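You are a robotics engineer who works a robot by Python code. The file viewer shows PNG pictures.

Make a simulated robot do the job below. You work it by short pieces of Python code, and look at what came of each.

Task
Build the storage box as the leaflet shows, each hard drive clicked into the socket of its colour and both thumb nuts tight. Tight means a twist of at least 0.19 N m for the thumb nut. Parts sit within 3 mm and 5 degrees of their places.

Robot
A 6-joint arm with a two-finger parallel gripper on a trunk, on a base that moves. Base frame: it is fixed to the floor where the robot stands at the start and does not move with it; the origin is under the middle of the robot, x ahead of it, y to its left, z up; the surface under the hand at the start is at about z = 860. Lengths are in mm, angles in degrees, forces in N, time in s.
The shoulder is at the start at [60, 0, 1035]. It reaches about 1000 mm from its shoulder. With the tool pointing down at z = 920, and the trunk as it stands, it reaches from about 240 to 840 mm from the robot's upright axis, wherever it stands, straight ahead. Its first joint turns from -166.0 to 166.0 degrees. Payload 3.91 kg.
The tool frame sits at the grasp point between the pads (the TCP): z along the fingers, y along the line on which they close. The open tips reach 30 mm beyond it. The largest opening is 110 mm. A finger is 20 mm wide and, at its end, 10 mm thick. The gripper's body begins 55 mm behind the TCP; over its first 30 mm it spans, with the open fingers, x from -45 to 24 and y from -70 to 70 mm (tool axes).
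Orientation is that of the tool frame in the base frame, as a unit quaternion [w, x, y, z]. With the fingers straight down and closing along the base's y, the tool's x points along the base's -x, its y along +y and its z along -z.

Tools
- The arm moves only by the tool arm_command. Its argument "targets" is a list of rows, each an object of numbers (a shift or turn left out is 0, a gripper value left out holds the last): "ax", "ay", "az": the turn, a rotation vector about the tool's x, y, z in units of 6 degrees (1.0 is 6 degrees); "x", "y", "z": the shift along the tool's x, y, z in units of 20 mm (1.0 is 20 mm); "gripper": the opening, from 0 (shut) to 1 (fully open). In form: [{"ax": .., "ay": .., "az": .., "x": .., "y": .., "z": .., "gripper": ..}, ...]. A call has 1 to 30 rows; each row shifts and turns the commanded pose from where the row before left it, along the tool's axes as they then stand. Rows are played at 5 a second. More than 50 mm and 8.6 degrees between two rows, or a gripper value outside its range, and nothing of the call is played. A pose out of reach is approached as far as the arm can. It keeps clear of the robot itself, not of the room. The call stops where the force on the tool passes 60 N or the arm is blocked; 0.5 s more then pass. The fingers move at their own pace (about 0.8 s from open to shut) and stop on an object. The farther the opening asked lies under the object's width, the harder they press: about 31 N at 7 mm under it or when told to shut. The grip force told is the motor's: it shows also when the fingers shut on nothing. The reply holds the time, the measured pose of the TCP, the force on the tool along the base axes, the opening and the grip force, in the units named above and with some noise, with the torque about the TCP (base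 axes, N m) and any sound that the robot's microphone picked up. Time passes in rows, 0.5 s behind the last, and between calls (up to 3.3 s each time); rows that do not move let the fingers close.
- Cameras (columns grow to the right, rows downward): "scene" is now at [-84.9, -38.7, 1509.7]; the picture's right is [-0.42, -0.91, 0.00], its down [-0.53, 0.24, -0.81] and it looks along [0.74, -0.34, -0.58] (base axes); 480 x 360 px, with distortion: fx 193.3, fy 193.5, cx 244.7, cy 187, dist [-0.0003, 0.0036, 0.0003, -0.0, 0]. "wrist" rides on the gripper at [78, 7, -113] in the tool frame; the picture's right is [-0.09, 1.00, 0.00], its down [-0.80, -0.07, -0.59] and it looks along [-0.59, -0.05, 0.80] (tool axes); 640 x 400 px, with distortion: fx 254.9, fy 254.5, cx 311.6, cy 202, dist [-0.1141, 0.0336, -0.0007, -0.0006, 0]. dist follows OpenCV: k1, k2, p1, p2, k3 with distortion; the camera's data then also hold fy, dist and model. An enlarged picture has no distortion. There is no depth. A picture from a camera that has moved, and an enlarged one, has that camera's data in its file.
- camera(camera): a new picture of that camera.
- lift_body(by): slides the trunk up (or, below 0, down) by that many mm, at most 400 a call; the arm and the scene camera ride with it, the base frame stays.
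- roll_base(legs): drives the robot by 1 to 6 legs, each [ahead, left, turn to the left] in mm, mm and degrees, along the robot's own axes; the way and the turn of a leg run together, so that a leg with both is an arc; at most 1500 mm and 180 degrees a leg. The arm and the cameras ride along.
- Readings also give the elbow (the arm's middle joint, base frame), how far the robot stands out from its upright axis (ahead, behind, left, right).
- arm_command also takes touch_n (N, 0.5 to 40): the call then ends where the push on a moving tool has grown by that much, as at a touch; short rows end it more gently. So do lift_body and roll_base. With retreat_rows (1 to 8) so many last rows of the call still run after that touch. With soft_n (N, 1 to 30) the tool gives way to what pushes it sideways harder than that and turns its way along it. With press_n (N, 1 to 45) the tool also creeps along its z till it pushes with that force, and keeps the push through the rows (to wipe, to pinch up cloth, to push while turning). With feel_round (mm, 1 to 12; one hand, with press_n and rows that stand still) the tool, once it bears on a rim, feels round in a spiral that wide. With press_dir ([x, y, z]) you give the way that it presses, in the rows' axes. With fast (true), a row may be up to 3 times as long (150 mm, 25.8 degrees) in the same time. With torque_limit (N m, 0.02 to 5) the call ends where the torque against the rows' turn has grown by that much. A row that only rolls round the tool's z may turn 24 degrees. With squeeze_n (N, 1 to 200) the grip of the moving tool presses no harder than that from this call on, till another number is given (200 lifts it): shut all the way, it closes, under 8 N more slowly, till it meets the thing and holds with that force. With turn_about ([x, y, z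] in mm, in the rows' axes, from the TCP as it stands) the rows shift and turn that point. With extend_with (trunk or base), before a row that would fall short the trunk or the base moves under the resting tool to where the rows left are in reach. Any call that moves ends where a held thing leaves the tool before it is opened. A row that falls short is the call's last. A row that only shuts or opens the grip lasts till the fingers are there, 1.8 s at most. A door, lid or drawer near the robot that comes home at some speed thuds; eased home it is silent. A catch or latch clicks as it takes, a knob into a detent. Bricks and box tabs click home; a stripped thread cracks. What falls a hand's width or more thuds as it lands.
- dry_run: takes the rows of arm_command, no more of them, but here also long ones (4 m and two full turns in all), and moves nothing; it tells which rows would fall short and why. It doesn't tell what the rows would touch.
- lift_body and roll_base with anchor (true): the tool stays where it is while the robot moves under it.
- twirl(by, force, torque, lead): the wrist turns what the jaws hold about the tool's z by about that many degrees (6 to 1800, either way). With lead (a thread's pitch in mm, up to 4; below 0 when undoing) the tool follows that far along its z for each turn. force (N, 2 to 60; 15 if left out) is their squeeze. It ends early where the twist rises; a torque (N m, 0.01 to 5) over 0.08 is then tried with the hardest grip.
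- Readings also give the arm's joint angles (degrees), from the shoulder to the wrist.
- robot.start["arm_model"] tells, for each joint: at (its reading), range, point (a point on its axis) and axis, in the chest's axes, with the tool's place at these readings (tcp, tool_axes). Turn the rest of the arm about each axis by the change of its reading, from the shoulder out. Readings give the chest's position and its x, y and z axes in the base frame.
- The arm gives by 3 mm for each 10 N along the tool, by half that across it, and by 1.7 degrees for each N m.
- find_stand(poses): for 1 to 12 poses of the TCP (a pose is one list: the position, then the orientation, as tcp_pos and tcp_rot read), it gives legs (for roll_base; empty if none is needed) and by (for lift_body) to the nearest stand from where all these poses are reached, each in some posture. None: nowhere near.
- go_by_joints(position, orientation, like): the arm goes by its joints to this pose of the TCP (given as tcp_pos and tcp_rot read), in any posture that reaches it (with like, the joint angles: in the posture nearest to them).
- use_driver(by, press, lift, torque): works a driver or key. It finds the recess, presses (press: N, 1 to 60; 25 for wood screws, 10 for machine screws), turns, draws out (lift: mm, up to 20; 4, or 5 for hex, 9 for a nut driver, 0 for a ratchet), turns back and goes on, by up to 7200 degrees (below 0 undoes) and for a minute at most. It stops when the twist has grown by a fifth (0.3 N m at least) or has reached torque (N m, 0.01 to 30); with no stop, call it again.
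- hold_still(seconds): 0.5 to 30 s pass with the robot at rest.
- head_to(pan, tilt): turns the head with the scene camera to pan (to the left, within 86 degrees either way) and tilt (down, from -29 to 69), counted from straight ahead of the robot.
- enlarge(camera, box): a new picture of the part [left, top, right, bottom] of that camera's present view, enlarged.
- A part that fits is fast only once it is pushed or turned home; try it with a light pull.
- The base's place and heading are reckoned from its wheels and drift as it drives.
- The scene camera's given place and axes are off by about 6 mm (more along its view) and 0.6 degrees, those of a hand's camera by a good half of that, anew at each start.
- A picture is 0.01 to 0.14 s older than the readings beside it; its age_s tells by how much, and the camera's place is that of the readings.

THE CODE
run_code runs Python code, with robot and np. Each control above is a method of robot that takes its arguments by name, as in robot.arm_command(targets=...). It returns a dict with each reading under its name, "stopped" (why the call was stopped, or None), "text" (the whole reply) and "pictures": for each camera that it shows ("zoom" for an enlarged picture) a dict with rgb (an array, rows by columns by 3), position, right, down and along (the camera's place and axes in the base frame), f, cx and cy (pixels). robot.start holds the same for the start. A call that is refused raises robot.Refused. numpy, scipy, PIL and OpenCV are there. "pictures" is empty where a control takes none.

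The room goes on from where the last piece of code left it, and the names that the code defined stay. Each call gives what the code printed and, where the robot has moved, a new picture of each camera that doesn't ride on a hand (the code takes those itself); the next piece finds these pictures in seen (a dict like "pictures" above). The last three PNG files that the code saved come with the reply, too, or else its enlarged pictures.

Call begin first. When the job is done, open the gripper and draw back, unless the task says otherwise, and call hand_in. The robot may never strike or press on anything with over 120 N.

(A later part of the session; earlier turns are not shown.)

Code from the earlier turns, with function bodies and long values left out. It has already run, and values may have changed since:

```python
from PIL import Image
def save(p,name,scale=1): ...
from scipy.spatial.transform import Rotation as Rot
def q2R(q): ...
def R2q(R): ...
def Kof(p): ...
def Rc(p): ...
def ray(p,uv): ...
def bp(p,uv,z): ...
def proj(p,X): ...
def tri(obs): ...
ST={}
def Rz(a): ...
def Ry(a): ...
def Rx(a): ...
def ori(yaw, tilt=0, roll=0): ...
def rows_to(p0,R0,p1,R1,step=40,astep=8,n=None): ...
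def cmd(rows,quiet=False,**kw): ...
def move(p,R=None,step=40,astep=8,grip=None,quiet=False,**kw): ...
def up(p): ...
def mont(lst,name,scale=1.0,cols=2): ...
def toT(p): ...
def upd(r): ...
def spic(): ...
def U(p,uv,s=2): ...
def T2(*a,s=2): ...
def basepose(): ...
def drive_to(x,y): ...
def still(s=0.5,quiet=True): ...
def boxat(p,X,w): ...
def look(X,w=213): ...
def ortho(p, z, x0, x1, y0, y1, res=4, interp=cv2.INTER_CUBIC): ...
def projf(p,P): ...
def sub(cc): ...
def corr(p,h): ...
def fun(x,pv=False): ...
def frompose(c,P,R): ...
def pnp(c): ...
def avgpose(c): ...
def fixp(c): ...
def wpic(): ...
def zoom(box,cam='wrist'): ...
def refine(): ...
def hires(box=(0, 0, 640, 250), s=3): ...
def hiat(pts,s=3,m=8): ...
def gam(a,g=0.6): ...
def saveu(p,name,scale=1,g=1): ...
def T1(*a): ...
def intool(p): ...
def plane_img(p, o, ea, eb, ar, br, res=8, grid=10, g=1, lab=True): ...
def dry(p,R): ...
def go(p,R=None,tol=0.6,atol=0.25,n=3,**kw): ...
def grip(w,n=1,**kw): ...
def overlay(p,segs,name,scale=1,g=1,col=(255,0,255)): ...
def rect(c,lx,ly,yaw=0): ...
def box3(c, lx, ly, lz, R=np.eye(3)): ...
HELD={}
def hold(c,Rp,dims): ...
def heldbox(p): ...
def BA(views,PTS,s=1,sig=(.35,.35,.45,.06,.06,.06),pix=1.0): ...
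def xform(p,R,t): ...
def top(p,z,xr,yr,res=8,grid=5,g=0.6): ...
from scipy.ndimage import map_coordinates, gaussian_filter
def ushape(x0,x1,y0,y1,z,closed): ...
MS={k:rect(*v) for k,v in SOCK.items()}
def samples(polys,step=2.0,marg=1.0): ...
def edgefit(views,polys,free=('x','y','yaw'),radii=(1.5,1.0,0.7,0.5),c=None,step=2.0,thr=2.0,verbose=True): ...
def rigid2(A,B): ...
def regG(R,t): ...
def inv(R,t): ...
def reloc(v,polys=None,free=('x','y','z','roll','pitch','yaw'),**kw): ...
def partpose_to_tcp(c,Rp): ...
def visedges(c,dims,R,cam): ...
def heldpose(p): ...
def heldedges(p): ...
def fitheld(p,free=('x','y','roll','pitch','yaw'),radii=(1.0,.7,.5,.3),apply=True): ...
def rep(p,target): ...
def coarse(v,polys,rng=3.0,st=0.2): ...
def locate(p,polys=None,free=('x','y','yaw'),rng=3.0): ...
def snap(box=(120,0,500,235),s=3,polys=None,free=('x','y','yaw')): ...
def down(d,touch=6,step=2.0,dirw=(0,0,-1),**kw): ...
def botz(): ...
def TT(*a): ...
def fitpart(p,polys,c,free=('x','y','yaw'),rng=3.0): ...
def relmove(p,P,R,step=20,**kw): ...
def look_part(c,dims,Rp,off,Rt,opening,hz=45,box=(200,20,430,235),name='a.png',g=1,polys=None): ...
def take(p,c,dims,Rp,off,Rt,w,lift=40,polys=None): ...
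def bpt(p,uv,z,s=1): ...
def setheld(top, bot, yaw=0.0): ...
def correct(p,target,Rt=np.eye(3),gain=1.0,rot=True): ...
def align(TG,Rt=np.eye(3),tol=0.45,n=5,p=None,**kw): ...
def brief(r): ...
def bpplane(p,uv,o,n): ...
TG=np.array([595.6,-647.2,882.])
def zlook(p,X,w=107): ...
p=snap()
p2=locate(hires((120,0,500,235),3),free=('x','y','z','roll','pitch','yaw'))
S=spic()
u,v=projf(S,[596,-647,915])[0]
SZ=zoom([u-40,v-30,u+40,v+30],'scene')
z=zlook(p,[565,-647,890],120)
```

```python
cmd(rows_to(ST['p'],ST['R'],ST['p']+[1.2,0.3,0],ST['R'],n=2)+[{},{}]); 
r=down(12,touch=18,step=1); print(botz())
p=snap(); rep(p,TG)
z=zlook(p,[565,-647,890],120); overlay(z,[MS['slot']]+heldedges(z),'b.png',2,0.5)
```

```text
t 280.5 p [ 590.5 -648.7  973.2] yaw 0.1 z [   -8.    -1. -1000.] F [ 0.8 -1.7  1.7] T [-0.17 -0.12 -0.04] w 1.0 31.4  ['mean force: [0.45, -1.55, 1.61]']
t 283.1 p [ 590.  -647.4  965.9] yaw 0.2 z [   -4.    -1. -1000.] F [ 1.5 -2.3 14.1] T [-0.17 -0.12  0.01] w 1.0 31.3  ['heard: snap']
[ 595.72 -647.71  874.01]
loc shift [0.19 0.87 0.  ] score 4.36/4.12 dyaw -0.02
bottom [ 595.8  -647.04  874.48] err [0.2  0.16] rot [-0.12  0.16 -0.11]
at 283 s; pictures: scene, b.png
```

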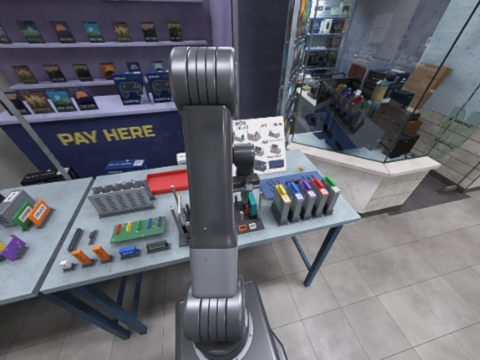

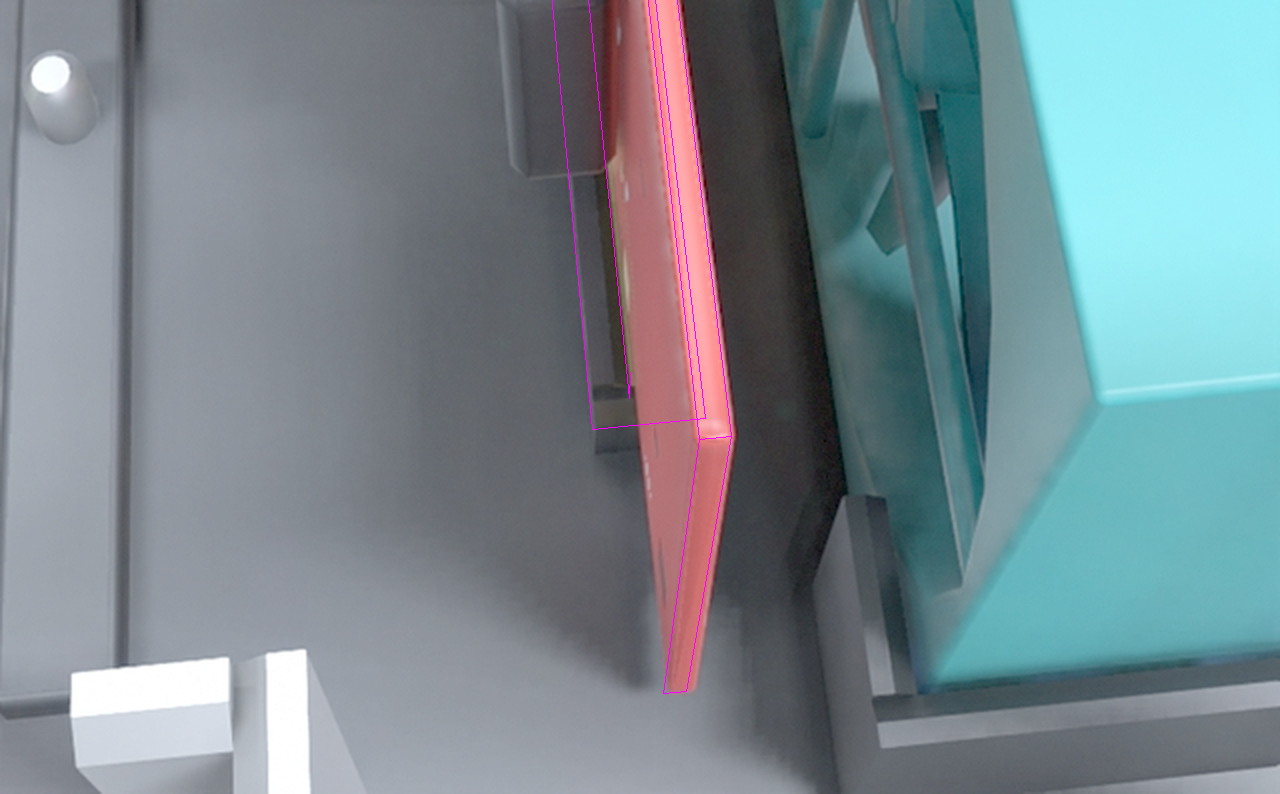

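```python
r=down(3,touch=8,step=1); print(botz())
print(ST['F'])
Fz=ST['F'][2]
if Fz>4: cmd([dict(z=-(Fz-2)*0.3/20),{},{}])
grip(5.5,n=2)
down(45,touch=6,step=4,dirw=(0,0,1))
move(ST['p']+[0,0,100],quiet=True)
move([560,-560,1120],ori(0),quiet=True,grip=110); move([590,-540,1090],ori(-70),quiet=True); still()
p=snap(); overlay(p,box3([588.9,-647.3,947],85.4,1.6,67),'a.png',1.1,0.7)
```

```text
t 284.5 p [ 590.  -647.2  965.9] yaw 0.2 z [   -6.    -3. -1000.] F [-0.5 -0.9  1.4] T [-0.11 -0.02 -0.02] w 1.0 30.9 stopped in row 3: the force on the tool changed by as much as was aske 
[ 596.22 -647.58  873.96]
[-0.49 -0.86  1.4 ]
t 285.4 p [ 590.2 -647.3  965.8] yaw 0.1 z [  -13.     6. -1000.] F [ 0.5 -0.2  0.6] T [0.03 0.01 0.03] w 5.9 0.1  ['mean force: [-0.5, -0.26, 0.84]']
t 288.2 p [ 590.5 -647.3 1012.1] yaw 0.1 z [  -13.     6. -1000.] F [ 0.3 -0.3 -0.5] T [ 0.03 -0.    0.01] w 5.9 0.0  
loc shift [-0.1  -0.51  0.  ] score 5.26/4.49 dyaw 0.02
at 294 s; pictures: scene, a.png
```

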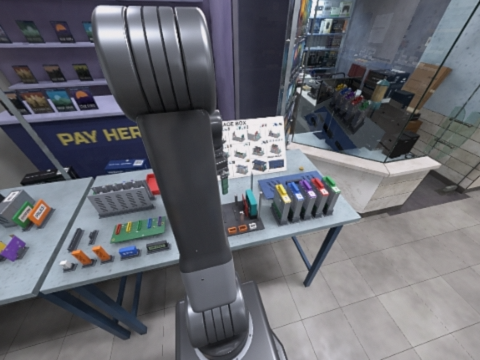

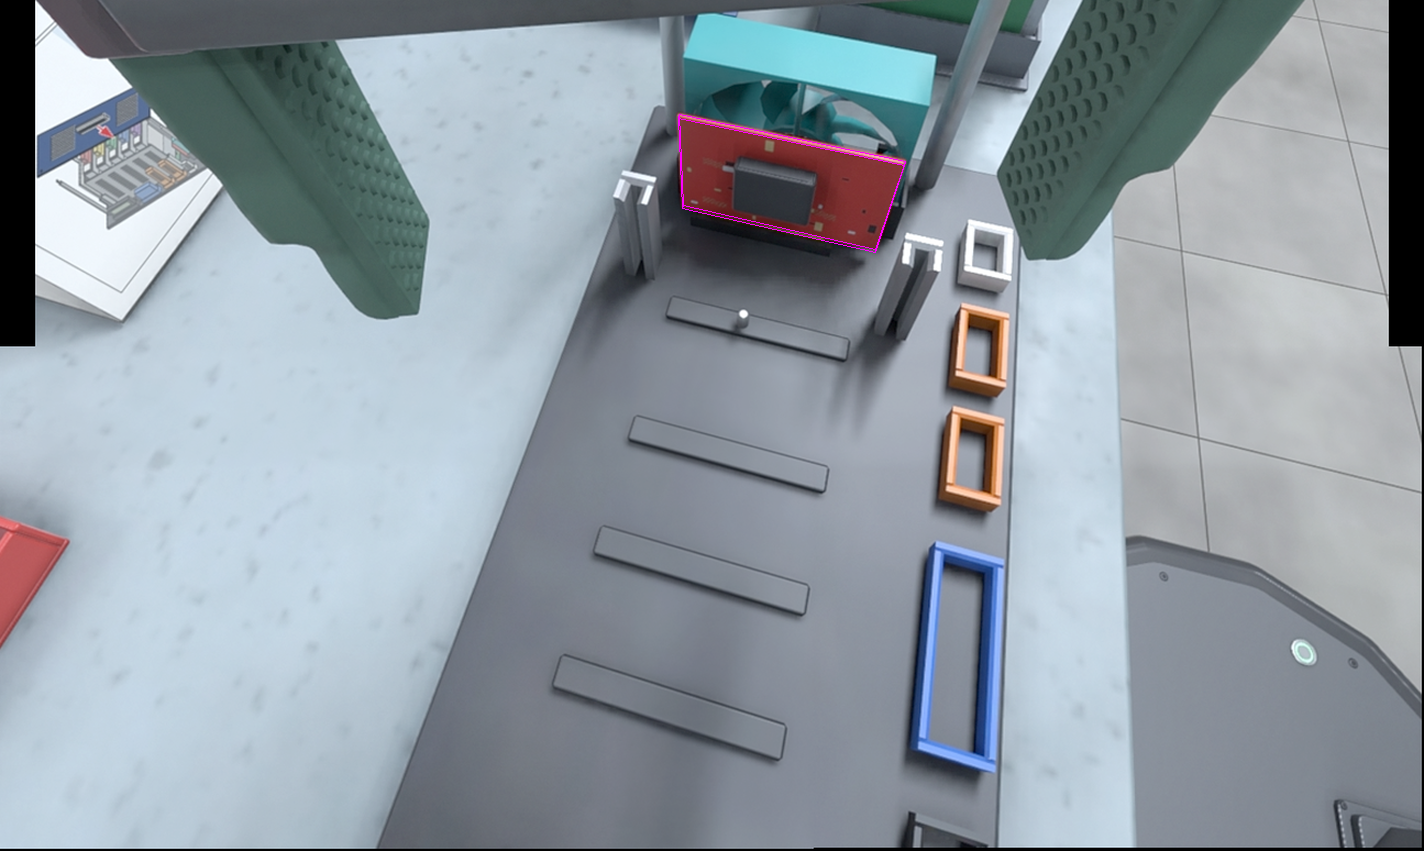

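```python
move([560,-400,1100],ori(0),quiet=True)
RB=[[480,30,860],[480,-340,860],[520,30,945],[520,-340,945]]
move([470,-170,1060],ori(0,10),quiet=True); still(); R1=hiat(RB,4); saveu(R1,'a.png',0.9,0.8)
move([520,-140,1060],ori(0),quiet=True); move([520,-150,1060],ori(90),quiet=True); move([520,-150,1060],ori(178),quiet=True); still(); R2=hiat(RB,4); saveu(R2,'b.png',0.9,0.8)
move([520,-150,1060],ori(90),quiet=True);move([520,-150,1060],ori(0),quiet=True)
print(R1['rgb'].shape,R2['rgb'].shape)
```

```text
(526, 1633, 3) (448, 1751, 3)
at 312 s; pictures: scene, a.png, b.png
```

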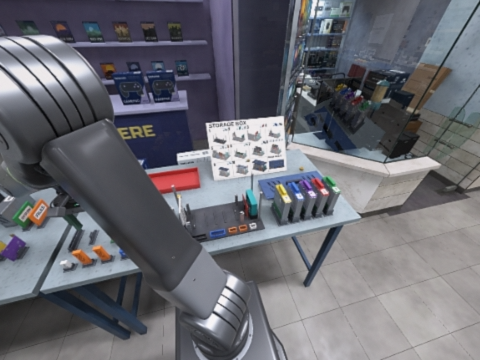

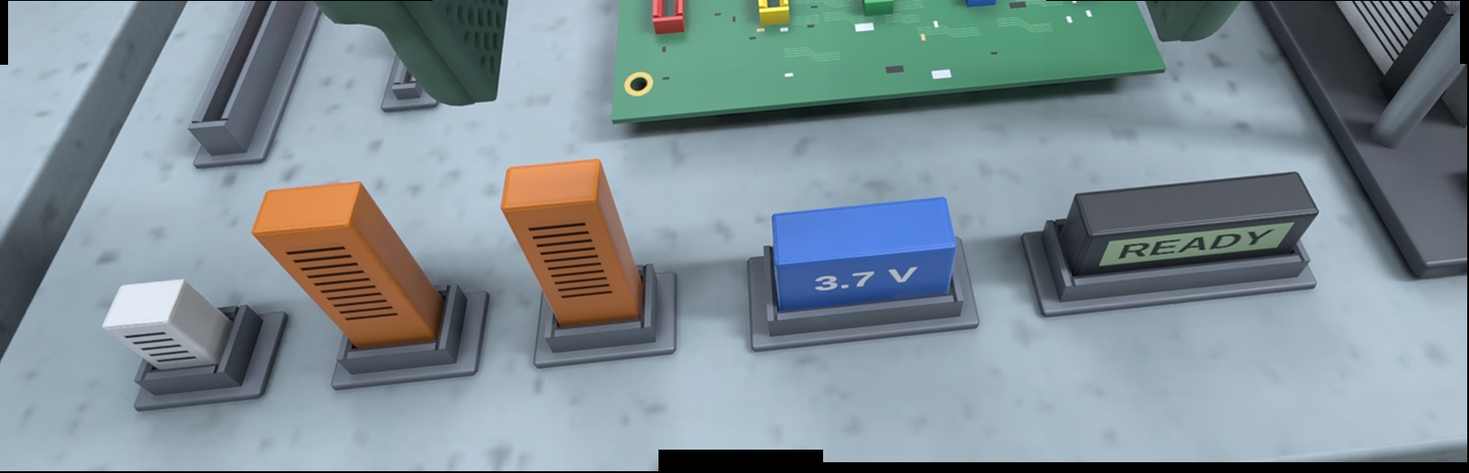

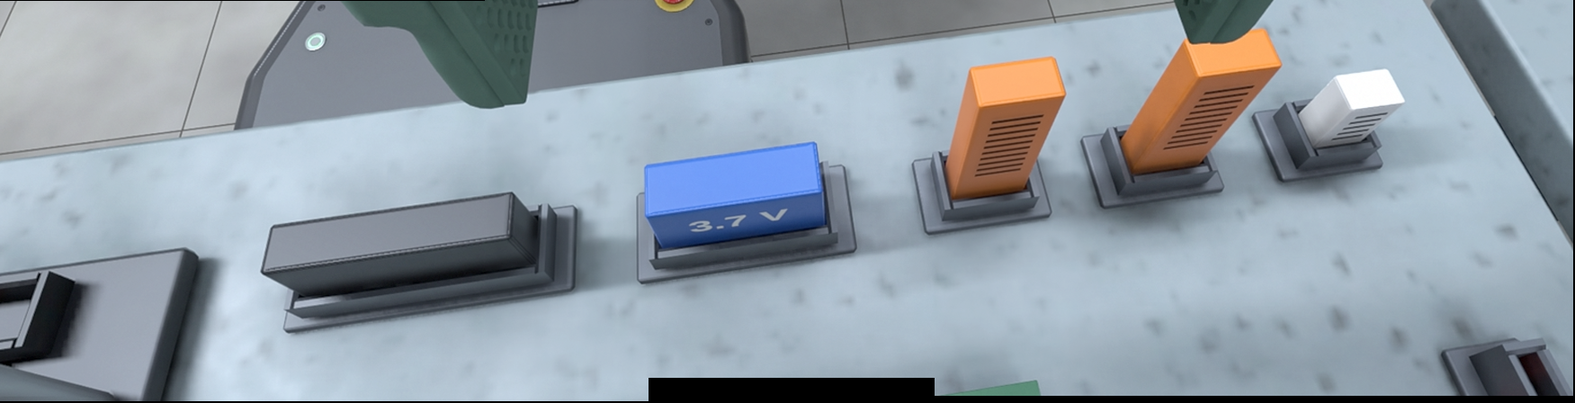

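```python
FP={}
for n,(a,b) in dict(wh=([(104,329),(167,320),(184,280),(120,285)],[(1388,70),(1337,77),(1351,110),(1405,102)]),
 o2=([(252,235),(348,226),(362,182),(265,191)],[(1266,29),(1184,41),(1198,77),(1281,67)]),
 o1=([(501,210),(598,202),(601,159),(506,168)],[(1055,57),(971,67),(975,107),(1066,97)]),
 bat=([(773,256),(956,238),(946,198),(773,214)],[(817,142),(645,165),(645,218),(822,194)]),
 disp=([(1085,235),(1320,212),(1298,172),(1075,194)],[(513,192),(271,226),(261,274),(508,237)])).items():
    P=np.array([tri([U(R1,u,0.9),U(R2,v,0.9)])[0] for u,v in zip(a,b)]); FP[n]=P.mean(0)
    print(n,P.mean(0),'w',np.linalg.norm(P[0]-P[1]),'d',np.linalg.norm(P[1]-P[2]),'yaw',np.degrees(np.arctan2(*( (P[1]+P[2]-P[0]-P[3])[:2]*[1,-1]))),P[:,2])
for P in ([505,-285,915],[500,-427,920],[500,-657,920],[500,-657,1000],[505,10,915]):
    print(P,end=' '); dry(np.array(P,float),ori(0,30))
```

```text
wh [498.27  18.31 903.96] w 17.291775375975888 d 10.932599678772698 yaw 0.12265990688769271 [903.21 904.07 903.97 904.58]
o2 [498.22 -41.58 945.64] w 23.1103437663689 d 11.256517065541024 yaw -0.19270678834691585 [945.55 945.14 946.09 945.77]
o1 [ 498.11 -101.72  945.85] w 23.482819556769833 d 11.508741479857187 yaw -0.9409798566615494 [945.76 945.71 946.29 945.64]
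bat [ 498.8  -181.46  905.39] w 51.38662280485182 d 14.736832845084924 yaw -0.39235974174362725 [907.3  907.34 903.45 903.48]
disp [ 498.06 -281.33  900.2 ] w 69.98798518215364 d 13.262827824497757 yaw -0.046555384560055715 [900.71 900.17 899.6  900.33]
[505, -285, 915] every row is in reach
[500, -427, 920] would fall short: row 3 (row 3: joint 4 at its end (1 is at the shoulder); short by 36.0 mm and 4.0 degrees; another posture of the arm reaches the last pose; with extend_with the robot looks for a place from which the rows are in reach)
[500, -657, 920] would fall short: row 3 (row 3: the arm can't take that pose from this posture; short by 162.0 mm and 10.0 degrees; another posture of the arm reaches the last pose; with extend_with the robot looks for a place from which the rows are in reach)
[500, -657, 1000] every row is in reach
[505, 10, 915] every row is in reach
at 312 s; pictures: scene
```

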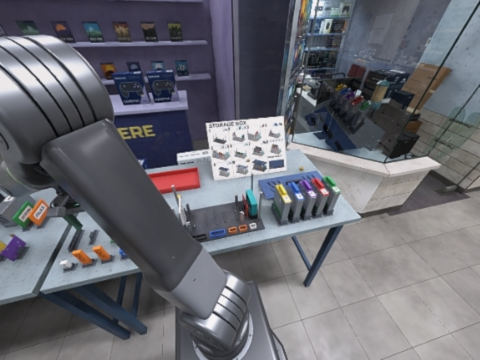

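```python
move([520,-250,1200],ori(0),quiet=True)
r=upd(robot.lift_body(by=-140)); brief(r); print(r['chest position'])
def drypath(lst):
    rows=[];p,R=ST['p'],ST['R']
    for P,Rn in lst:
        rows+=rows_to(p,R,P,Rn,n=3); p,R=np.array(P,float),Rn
    print(robot.dry_run(targets=rows)['text'])
T25=ori(0,25)
drypath([([490,-281,1000],T25),([490,-281,905],T25),([470,-281,1000],T25),([480,-427,1000],T25),([490,-427,915],T25),([480,-427,1020],T25),([480,-657,1020],T25),([490,-657,915],T25),([480,-657,1020],T25),([490,18,1020],T25)])
```

```text
t 316.0 p [ 517.9 -251.  1061. ] yaw -0.2 z [    4.     1. -1000.] F [0.3 0.2 0.4] T [-0.02 -0.01  0.03] w 110.0 0.0  
[17.7, -484.8, 936.3]
would fall short: row 19, 20, 21, 22, 23, 24, 25, 26, 27, 28 (row 19: the arm would meet the robot's body; short by 43.0 mm and 0.0 degrees; another posture of the arm reaches the last pose; with extend_with the robot looks for a place from which the rows are in reach)
at 316 s; pictures: scene
```

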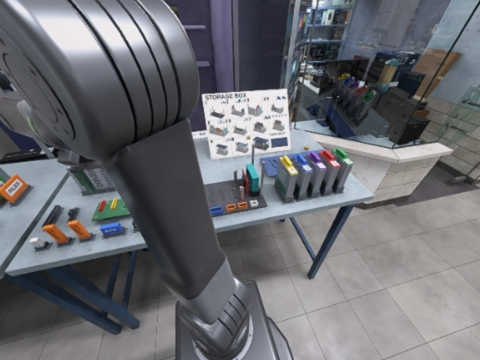

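```python
r=upd(robot.lift_body(by=90)); 
r=upd(robot.roll_base(legs=[[-90,0,0]])); brief(r)
def anchor(rng=6.0,poses=((555,-500),(555,-570)),z=1120):
    ds=[]
    for i,(x,y) in enumerate(poses):
        move([x,y,z],ori(0),quiet=True); still(); p=hires((120,0,500,235),3)
        best=None
        for dy in ((-1.2,-.8,-.4,0,.4,.8,1.2) if i==0 else (0,)):
            R=Rz(dy); c=np.array([565,-535,0.]); q=xform(p,R,c-R@c); d,s1,s2=coarse(q,list(MS.values()),rng if i==0 else 3,0.4 if i==0 else .2)
            if best is None or s1>best[0]: best=(s1,xform(q,np.eye(3),-d))
        q=reloc(best[1],None,('x','y','yaw'),radii=(1,.7,.5,.35)); R=q['tR']@p['tR'].T; t=q['tcp']-R@p['tcp']
        print('score',best[0],'shift',q['tcp']-p['tcp'],'yaw',np.degrees(Rot.from_matrix(R).as_rotvec()[2]))
        if i==0: regG(R,t)
        else:
            Rh=Rz(np.degrees(Rot.from_matrix(R).as_rotvec()[2])/(i+1)); regG(Rh,p['tcp']+(q['tcp']-p['tcp'])/(i+1)-Rh@p['tcp'])
    return q
q=anchor(); overlay(q,MS.values(),'a.png',1,0.7); print(basepose())
drypath([([490,-281,1100],T25),([490,-281,905],T25),([470,-281,1000],T25),([480,-427,1000],T25),([490,-427,915],T25),([480,-427,1020],T25),([480,-657,1020],T25),([490,-657,915],T25),([480,-657,1020],T25),([490,18,1020],T25)])
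```

```text
t 319.1 p [ 428.5 -251.2 1151.1] yaw -0.1 z [    4.     1. -1000.] F [-0.5  0.2 -1.2] T [0.   0.   0.02] w 110.0 0.1  
fit {'x': 0.17, 'y': 0.02, 'yaw': -0.02} n 398 / 542 med 0.08
score 4.690343505598004 shift [-0.18  0.38  0.  ] yaw 0.02288016580529491
fit {'x': -0.01, 'y': 0.1, 'yaw': -0.05} n 403 / 542 med 0.09
score 4.848110053883825 shift [ 0.24 -0.31  0.  ] yaw 0.05216786697350323
(np.float64(31.35292144649958), np.float64(-481.3829204814421), np.float64(0.8020617159807379))
would fall short: row 16 (row 16: the arm can't take that pose from this posture; short by 29.0 mm and 0.0 degrees; another posture of the arm reaches the last pose; with extend_with the robot looks for a place from which the rows are in reach)
at 324 s; pictures: scene, a.png
```

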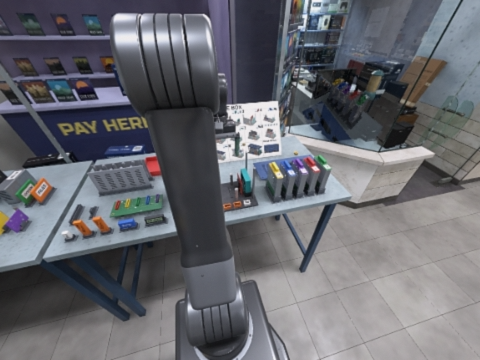

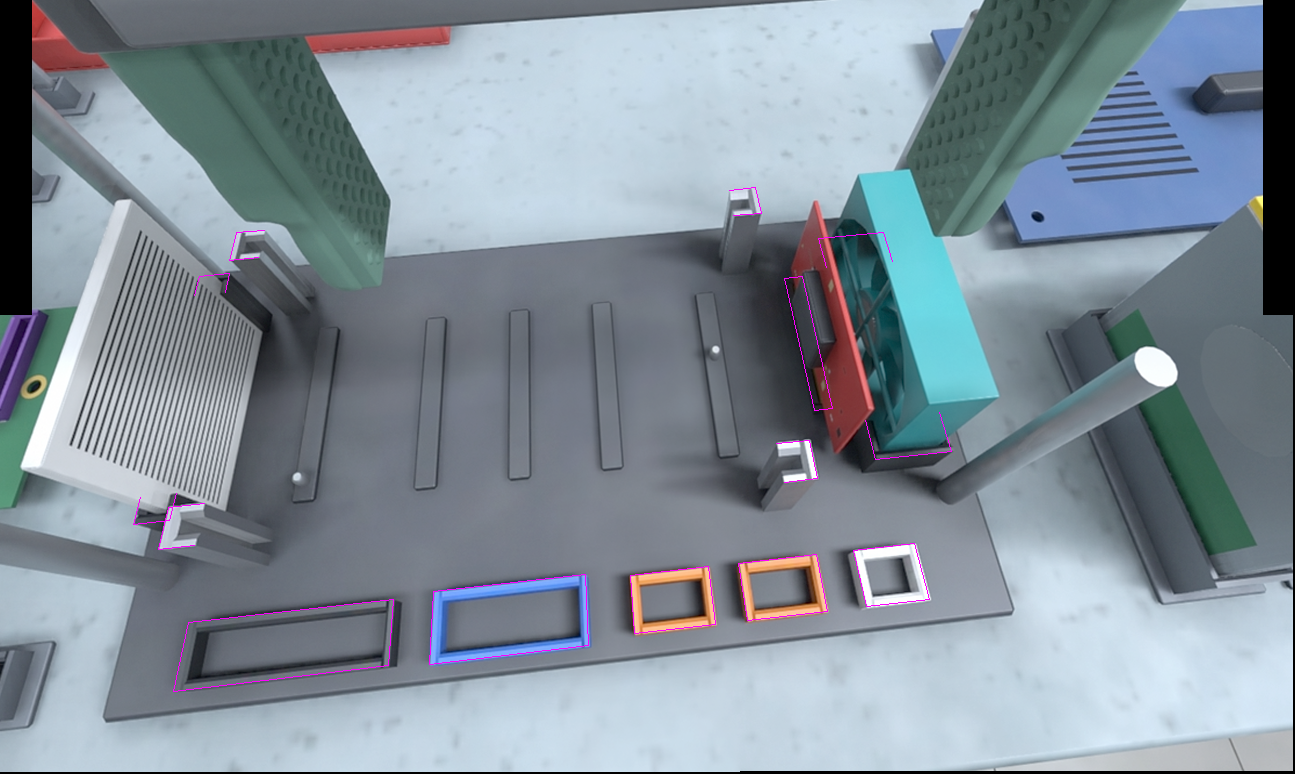

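```python
move([520,-400,1200],ori(0),quiet=True)
r=upd(robot.lift_body(by=-70)); print(r['chest position'])
drypath([([490,-281,1100],T25),([490,-281,905],T25),([470,-281,1000],T25),([480,-427,1000],T25),([490,-427,915],T25),([480,-427,1020],T25),([480,-657,1020],T25),([490,-657,915],T25),([480,-657,1020],T25),([490,18,1020],T25)])
def goff(depth,tilt,d=20):
    # TCP relative to the part's top centre, so that the pad point d beyond the TCP lies depth under the top
    return np.array([0,0,-depth])-ori(0,tilt)[:,2]*d
move([480,-181,1080],ori(0,15),quiet=True)
BD=(16,52,42)
p,c,Rp=look_part(FP['bat'],BD,Rz(0),goff(9,25),T25,72,hz=40,box=(170,20,460,235))
print(ST['r']['joint angles'])
```

```text
[-69.3, -463.8, 952.3]
every row is in reach
t 330.2 p [ 490.4 -180.4  953.9] yaw 0.3 z [ 421.    6. -907.] F [-0.6 -0.2  1.1] T [-0.01  0.02  0.  ] w 71.9 0.0  
fit {'x': 0.23, 'y': 0.12, 'yaw': -0.56} n 49 / 88 med 0.04
coarse [-3.  1.  0.] 3.09 2.93
part [ 496.03 -180.34  905.39] [ 0.    0.   -0.56]
[-50.2, 26.0, 0.0, 98.8, -28.6, 42.4, 69.8]
at 330 s; pictures: scene, a.png
```

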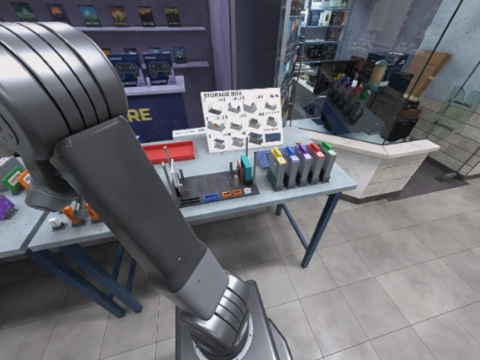

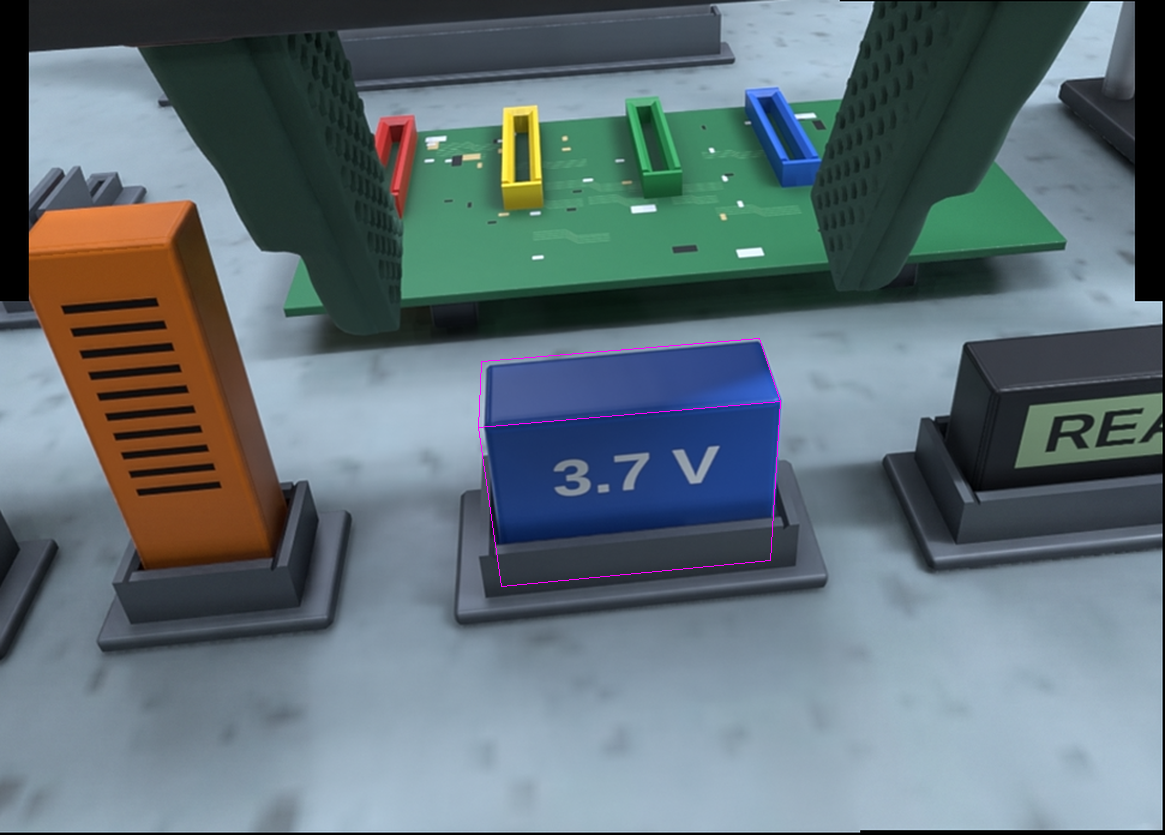

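```python
DIM=dict(bat=(16,52,40),disp=(14,70,36),o1=(12,24,82),o2=(12,24,82),wh=(12,18,40))
FP['bat']=np.array([498.2,-181.5,903.4])
for n in DIM:
    print(n,end=' '); d=DIM[n]; R,t,x=edgefit([R1,R2],[rect(FP[n],d[0]-.6,d[1]-.6)],('x','y','z'),radii=(1.2,.8,.5),step=1); FP[n]=FP[n]+x[:3]; print(FP[n])
BD=DIM['bat']
p=hires((170,20,460,235),3)
def refit(p,c,dims,Rp,name='a.png',g=1,free=('x','y','yaw')):
    E=visedges(c,(dims[0]-.4,dims[1]-.4,min(dims[2]-18,45)),Rp,p['position']); E=[e for e in E if max(e[0][2],e[1][2])>c[2]-1]
    R,t=fitpart(p,E,c,free); c2=R@np.array(c,float)+t; Rp2=R@Rp; print('part',c2,np.degrees(Rot.from_matrix(Rp2).as_rotvec()))
    overlay(p,visedges(c2,dims,Rp2,p['position']),name,1.2,g); return c2,Rp2
c,Rp=refit(p,FP['bat'],BD,np.eye(3))
```

```text
bat fit {'x': -0.18, 'y': 0.02, 'z': 1.13} n 264 / 264 med 0.05
[ 498.02 -181.48  904.53]
disp fit {'x': -0.11, 'y': -0.04, 'z': 0.23} n 328 / 328 med 0.05
[ 497.95 -281.37  900.43]
o1 fit {'x': 0.02, 'y': 0.13, 'z': 0.61} n 135 / 136 med 0.05
[ 498.13 -101.59  946.46]
o2 fit {'x': -0.04, 'y': -0.19, 'z': 0.84} n 118 / 136 med 0.05
[498.18 -41.77 946.48]
wh fit {'x': -0.07, 'y': -0.17, 'z': 0.64} n 112 / 112 med 0.07
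[498.2   18.14 904.59]
fit {'x': 0.19, 'y': 0.05, 'yaw': -0.67} n 113 / 116 med 0.10
coarse [-1.6  0.6  0. ] 4.87 3.22
part [ 496.62 -180.82  904.53] [ 0.    0.   -0.67]
at 330 s; pictures: a.png
```

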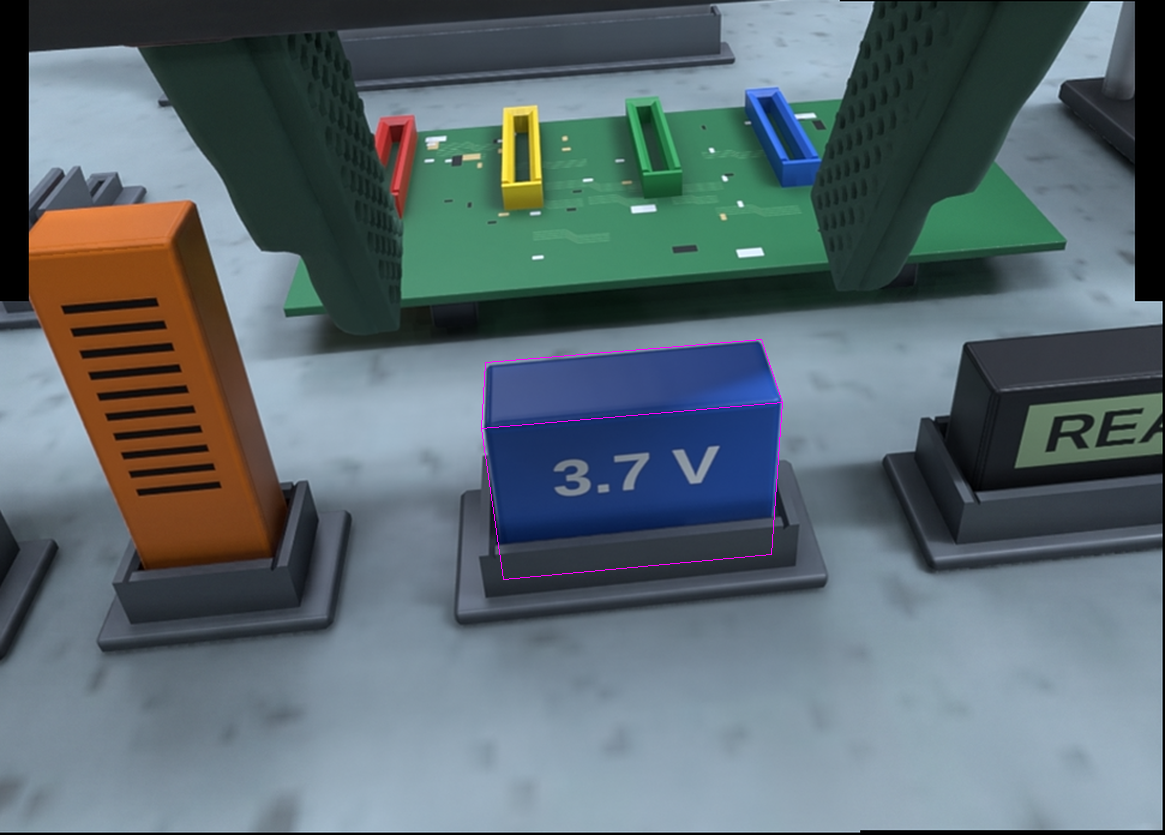

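```python
c=np.array([497.6,c[1],903.8])
take(p,c,BD,Rp,goff(9,25),T25,52,lift=30); still(quiet=False)
def shrunk(p,b=0.3):
    c,R=heldpose(p); d=np.array(HELD['dims'],float); return visedges(c-R[:,2]*b,d-2*b,R,p['position'])
def fit6(p,free=('x','y','z','roll','pitch','yaw'),b=0.15,apply=True,radii=(1.5,1.0,.7,.5,.3)):
    c,Rp=heldpose(p); cc=c-Rp[:,2]*HELD['dims'][2]/2; R,t,x=edgefit([p],shrunk(p,b),free,radii=radii,c=cc,step=1.0)
    if apply: HELD['c']=p['tR'].T@(R@c+t-p['tcp']); HELD['R']=p['tR'].T@R@Rp
PH=hires((220,60,410,235),5); overlay(PH,heldedges(PH),'b.png',1.0,0.7); fit6(PH,apply=False); fit6(PH,('x','y','roll','pitch','yaw'),apply=False);H0=dict(HELD); fit6(PH); overlay(PH,heldedges(PH),'a.png',1.3,0.7)
```

```text
t 332.2 p [ 490.1 -181.2  912.7] yaw -0.8 z [ 426.   -8. -905.] F [ 0.6 -0.8 -0.9] T [ 0.01 -0.02  0.  ] w 71.9 0.0  
t 333.9 p [ 489.9 -181.2  913. ] yaw -0.5 z [ 425.   -3. -905.] F [0.4 0.7 1.9] T [-0.02  0.01 -0.02] w 51.0 30.8  ['mean force: [0.13, 0.15, 0.1]']
held [-3.15  1.14 11.73]
t 335.8 p [ 490.1 -182.4  942.5] yaw -0.5 z [ 425.   -3. -905.] F [-0.5  0.7 -0. ] T [ 0.01  0.   -0.01] w 51.0 31.0  
t 336.3 p [ 490.1 -182.3  942.3] yaw -0.5 z [ 425.   -3. -905.] F [ 0.7 -0.1 -0.2] T [-0.01  0.02  0.01] w 51.0 31.0  ['mean force: [0.02, -0.03, -0.59]']
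fit {'x': 0.41, 'y': -0.67, 'z': 0.0, 'roll': 0.45, 'pitch': 0.25, 'yaw': 1.05} n 243 / 261 med 0.04
fit {'x': 0.41, 'y': -0.67, 'roll': 0.44, 'pitch': 0.26, 'yaw': 1.05} n 244 / 261 med 0.04
fit {'x': 0.41, 'y': -0.67, 'z': 0.0, 'roll': 0.45, 'pitch': 0.25, 'yaw': 1.05} n 243 / 261 med 0.04
at 336 s; pictures: scene, b.png, a.png
```

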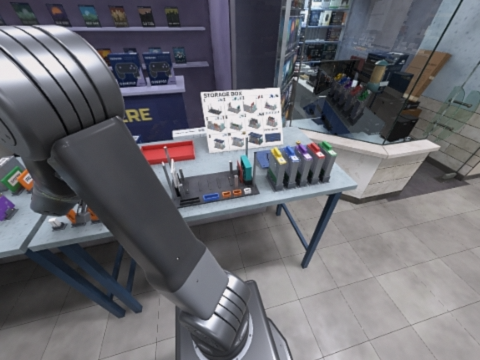

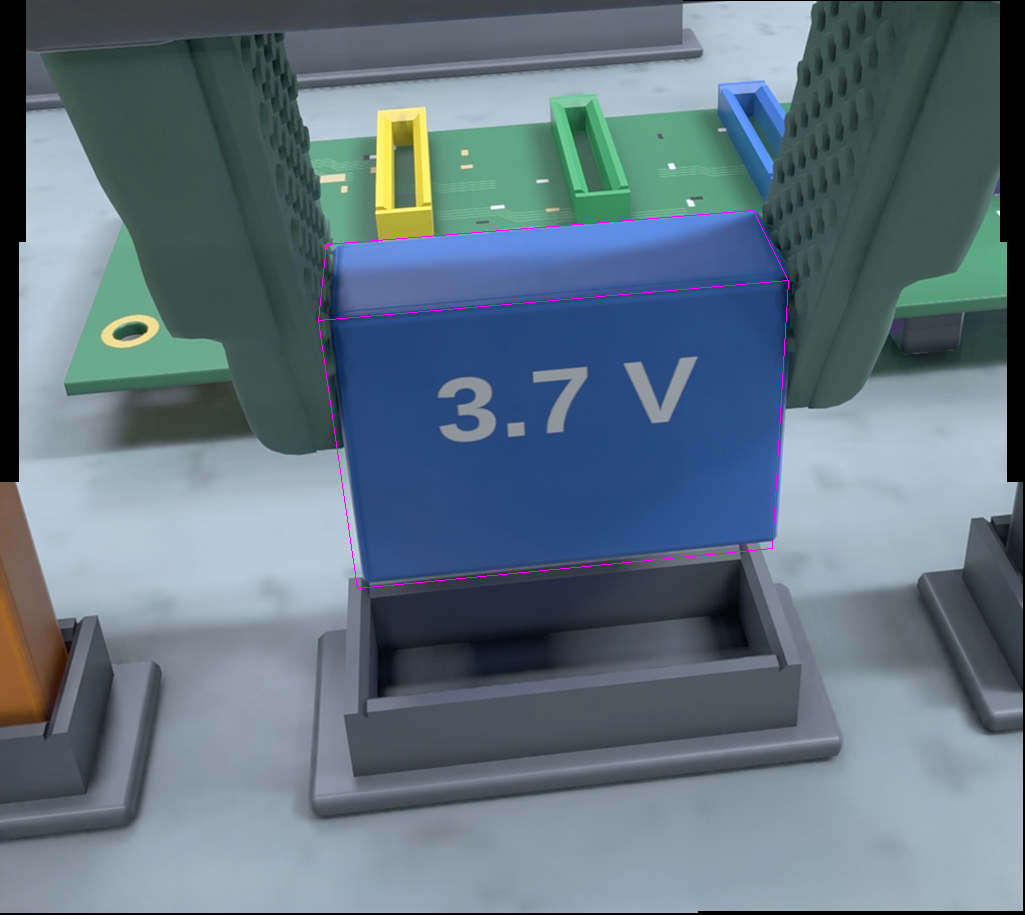

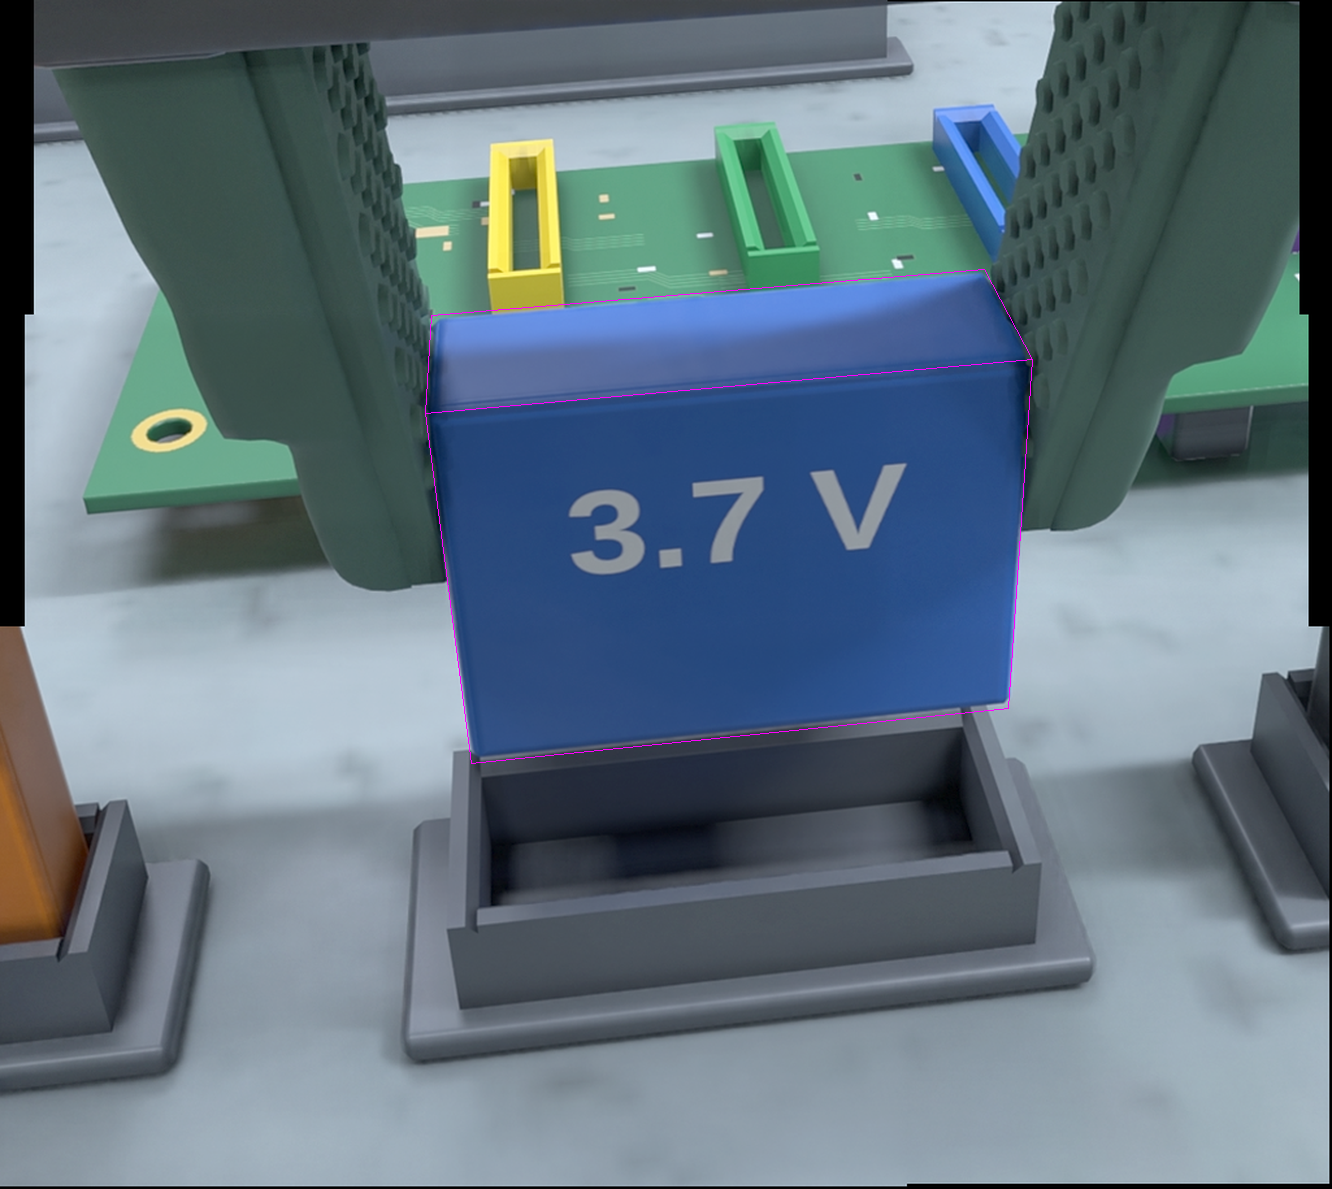

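```python
def carry_front(TG,hz=12,zc=1010):
    H=HELD['dims'][2]; P,R=partpose_to_tcp(TG+[0,0,H+hz],np.eye(3))
    move([475,ST['p'][1],zc],R,quiet=True); move([475,P[1],zc],R,quiet=True); move([P[0],P[1],max(P[2]+15,min(zc,P[2]+60))],R,quiet=True)
    go(P,R,step=20,tol=1.0,atol=.4); print(ST['r']['joint angles'])
TG=np.array([500.4,-509.6,888.])
carry_front(TG)
F4=('x','y','z','yaw')
p=snap(box=(100,20,520,235),free=F4); rep(p,TG); overlay(p,list(MS.values())+heldedges(p),'a.png',1.1,0.7)
```

```text
t 342.1 p [ 492.5 -509.4  948.4] yaw -1.0 z [ 428.  -16. -904.] F [ 0.2 -0.1 -1.7] T [-0.01 -0.01  0.01] w 51.0 30.8  
[-6.2, 12.7, 0.0, 114.2, -8.3, 28.2, 14.3]
loc shift [ 1.9  -2.02  0.28] score 3.03/2.98 dyaw 0.16
bottom [ 502.64 -511.27  899.31] err [ 2.24 -1.67] rot [-0.11  0.12  0.17]
at 342 s; pictures: scene, a.png
```

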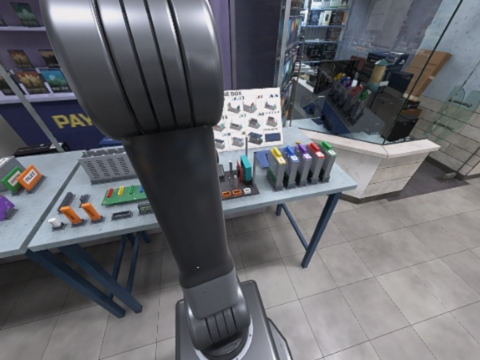

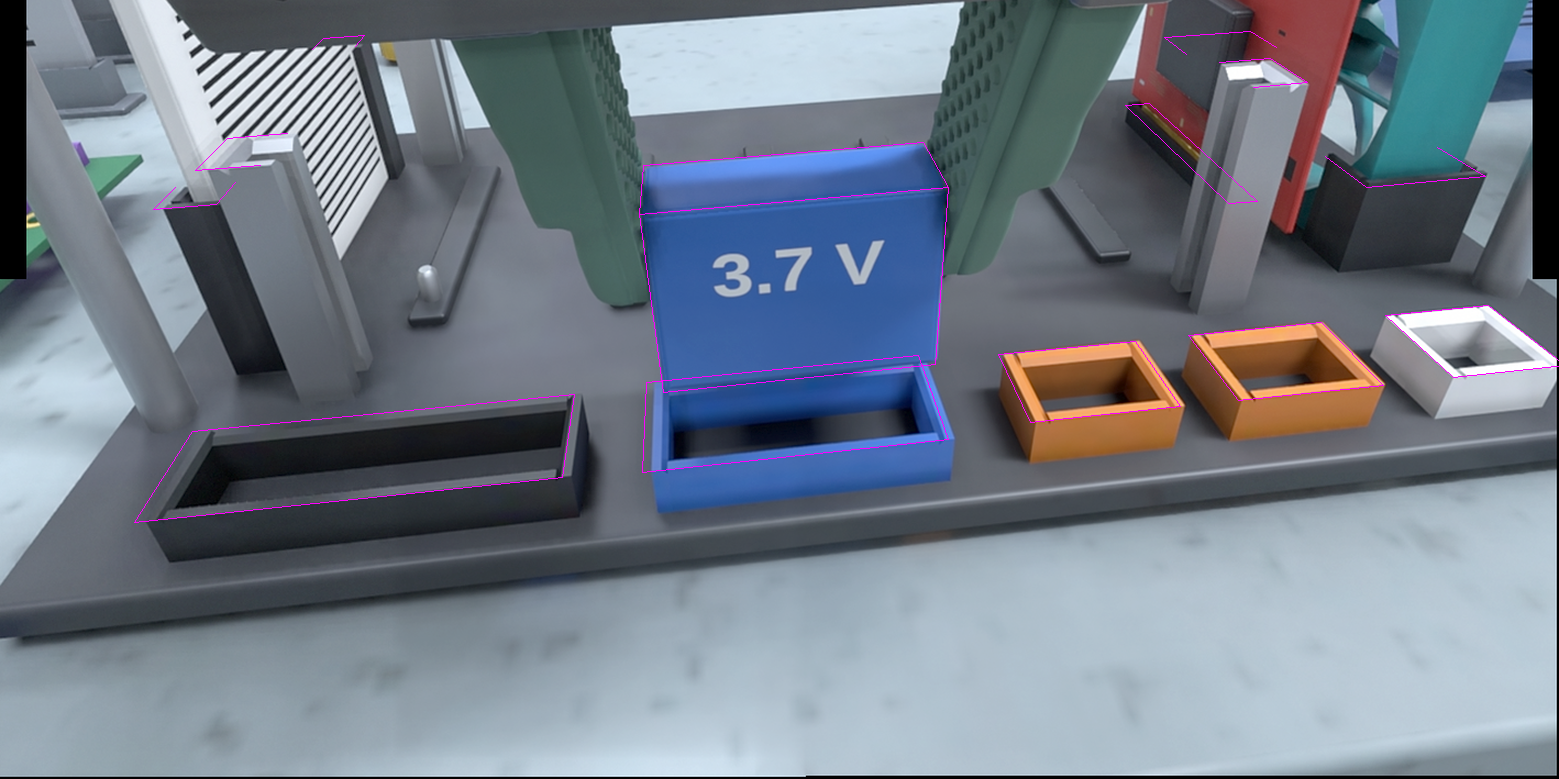

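```python
def coarse3(v,polys,rng=3.0,rz=2.4,st=0.3):
    P,D=samples(polys,2.0); im=gaussian_filter(255*(v['rgb']/255.)**0.7,(1.2,1.2,0)); gy,gx=np.gradient(im,axis=(0,1)); h,w=im.shape[:2]
    Jxx=(gx*gx).sum(-1);Jxy=(gx*gy).sum(-1);Jyy=(gy*gy).sum(-1)
    uv=projf(v,P); d=projf(v,P+D*.1)-uv; d/=np.linalg.norm(d,axis=1)[:,None]; n=np.c_[-d[:,1],d[:,0]]
    ok=(uv[:,0]>30)&(uv[:,0]<w-30)&(uv[:,1]>20)&(uv[:,1]<h-20)&((P-v['position'])@v['along']>30); J=np.stack([projf(v,P+e)-uv for e in np.eye(3)])[:,ok]; uv,n=uv[ok],n[ok]
    g=np.arange(-rng,rng+1e-6,st); gz=np.arange(-rz,rz+1e-6,st*2); O=np.stack(np.meshgrid(g,g,gz,indexing='ij'),-1).reshape(-1,3)
    q=np.clip(np.round(uv[None]+np.einsum('ok,kpc->opc',O,J)).astype(int),0,[w-1,h-1]); a,b=q[...,1],q[...,0]
    S=(np.maximum(Jxx[a,b]*n[:,0]**2+2*Jxy[a,b]*n[:,0]*n[:,1]+Jyy[a,b]*n[:,1]**2,0)**.25).mean(1)
    k=S.argmax(); far=np.linalg.norm(O-O[k],axis=1)>1.3; return O[k],S[k],S[far].max()
def locate(p,polys=None,free=('x','y','yaw'),rng=3.0):
    polys=list(MS.values()) if polys is None else polys
    d,s1,s2=coarse3(p,polys,rng); q=xform(p,np.eye(3),-d); q=reloc(q,polys,tuple(sorted(set(free)|{'z'})),radii=(.8,.6,.45,.3),verbose=False)
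    print('loc shift',(q['tcp']-p['tcp']).round(2),'score %.2f/%.2f'%(s1,s2),'drot',np.degrees(Rot.from_matrix(q['tR']@p['tR'].T).as_rotvec())); return q
F6=('x','y','z','roll','pitch','yaw')
p0=hires((100,20,520,235),3); p=locate(p0,free=F4); rep(p,TG); p=locate(p0,free=F6); rep(p,TG); overlay(p,list(MS.values())+heldedges(p),'a.png',1.1,0.7)
```

```text
loc shift [ 1.29 -0.72  0.95] score 3.39/3.11 drot [ 0.   -0.    0.15]
bottom [ 502.03 -509.97  899.99] err [ 1.63 -0.37] rot [-0.11  0.12  0.16]
loc shift [ 1.32 -0.35  1.  ] score 3.39/3.11 drot [-0.15  0.07  0.02]
bottom [ 502.   -509.74  900.02] err [ 1.6  -0.14] rot [-0.25  0.19  0.04]
at 342 s; pictures: a.png
```

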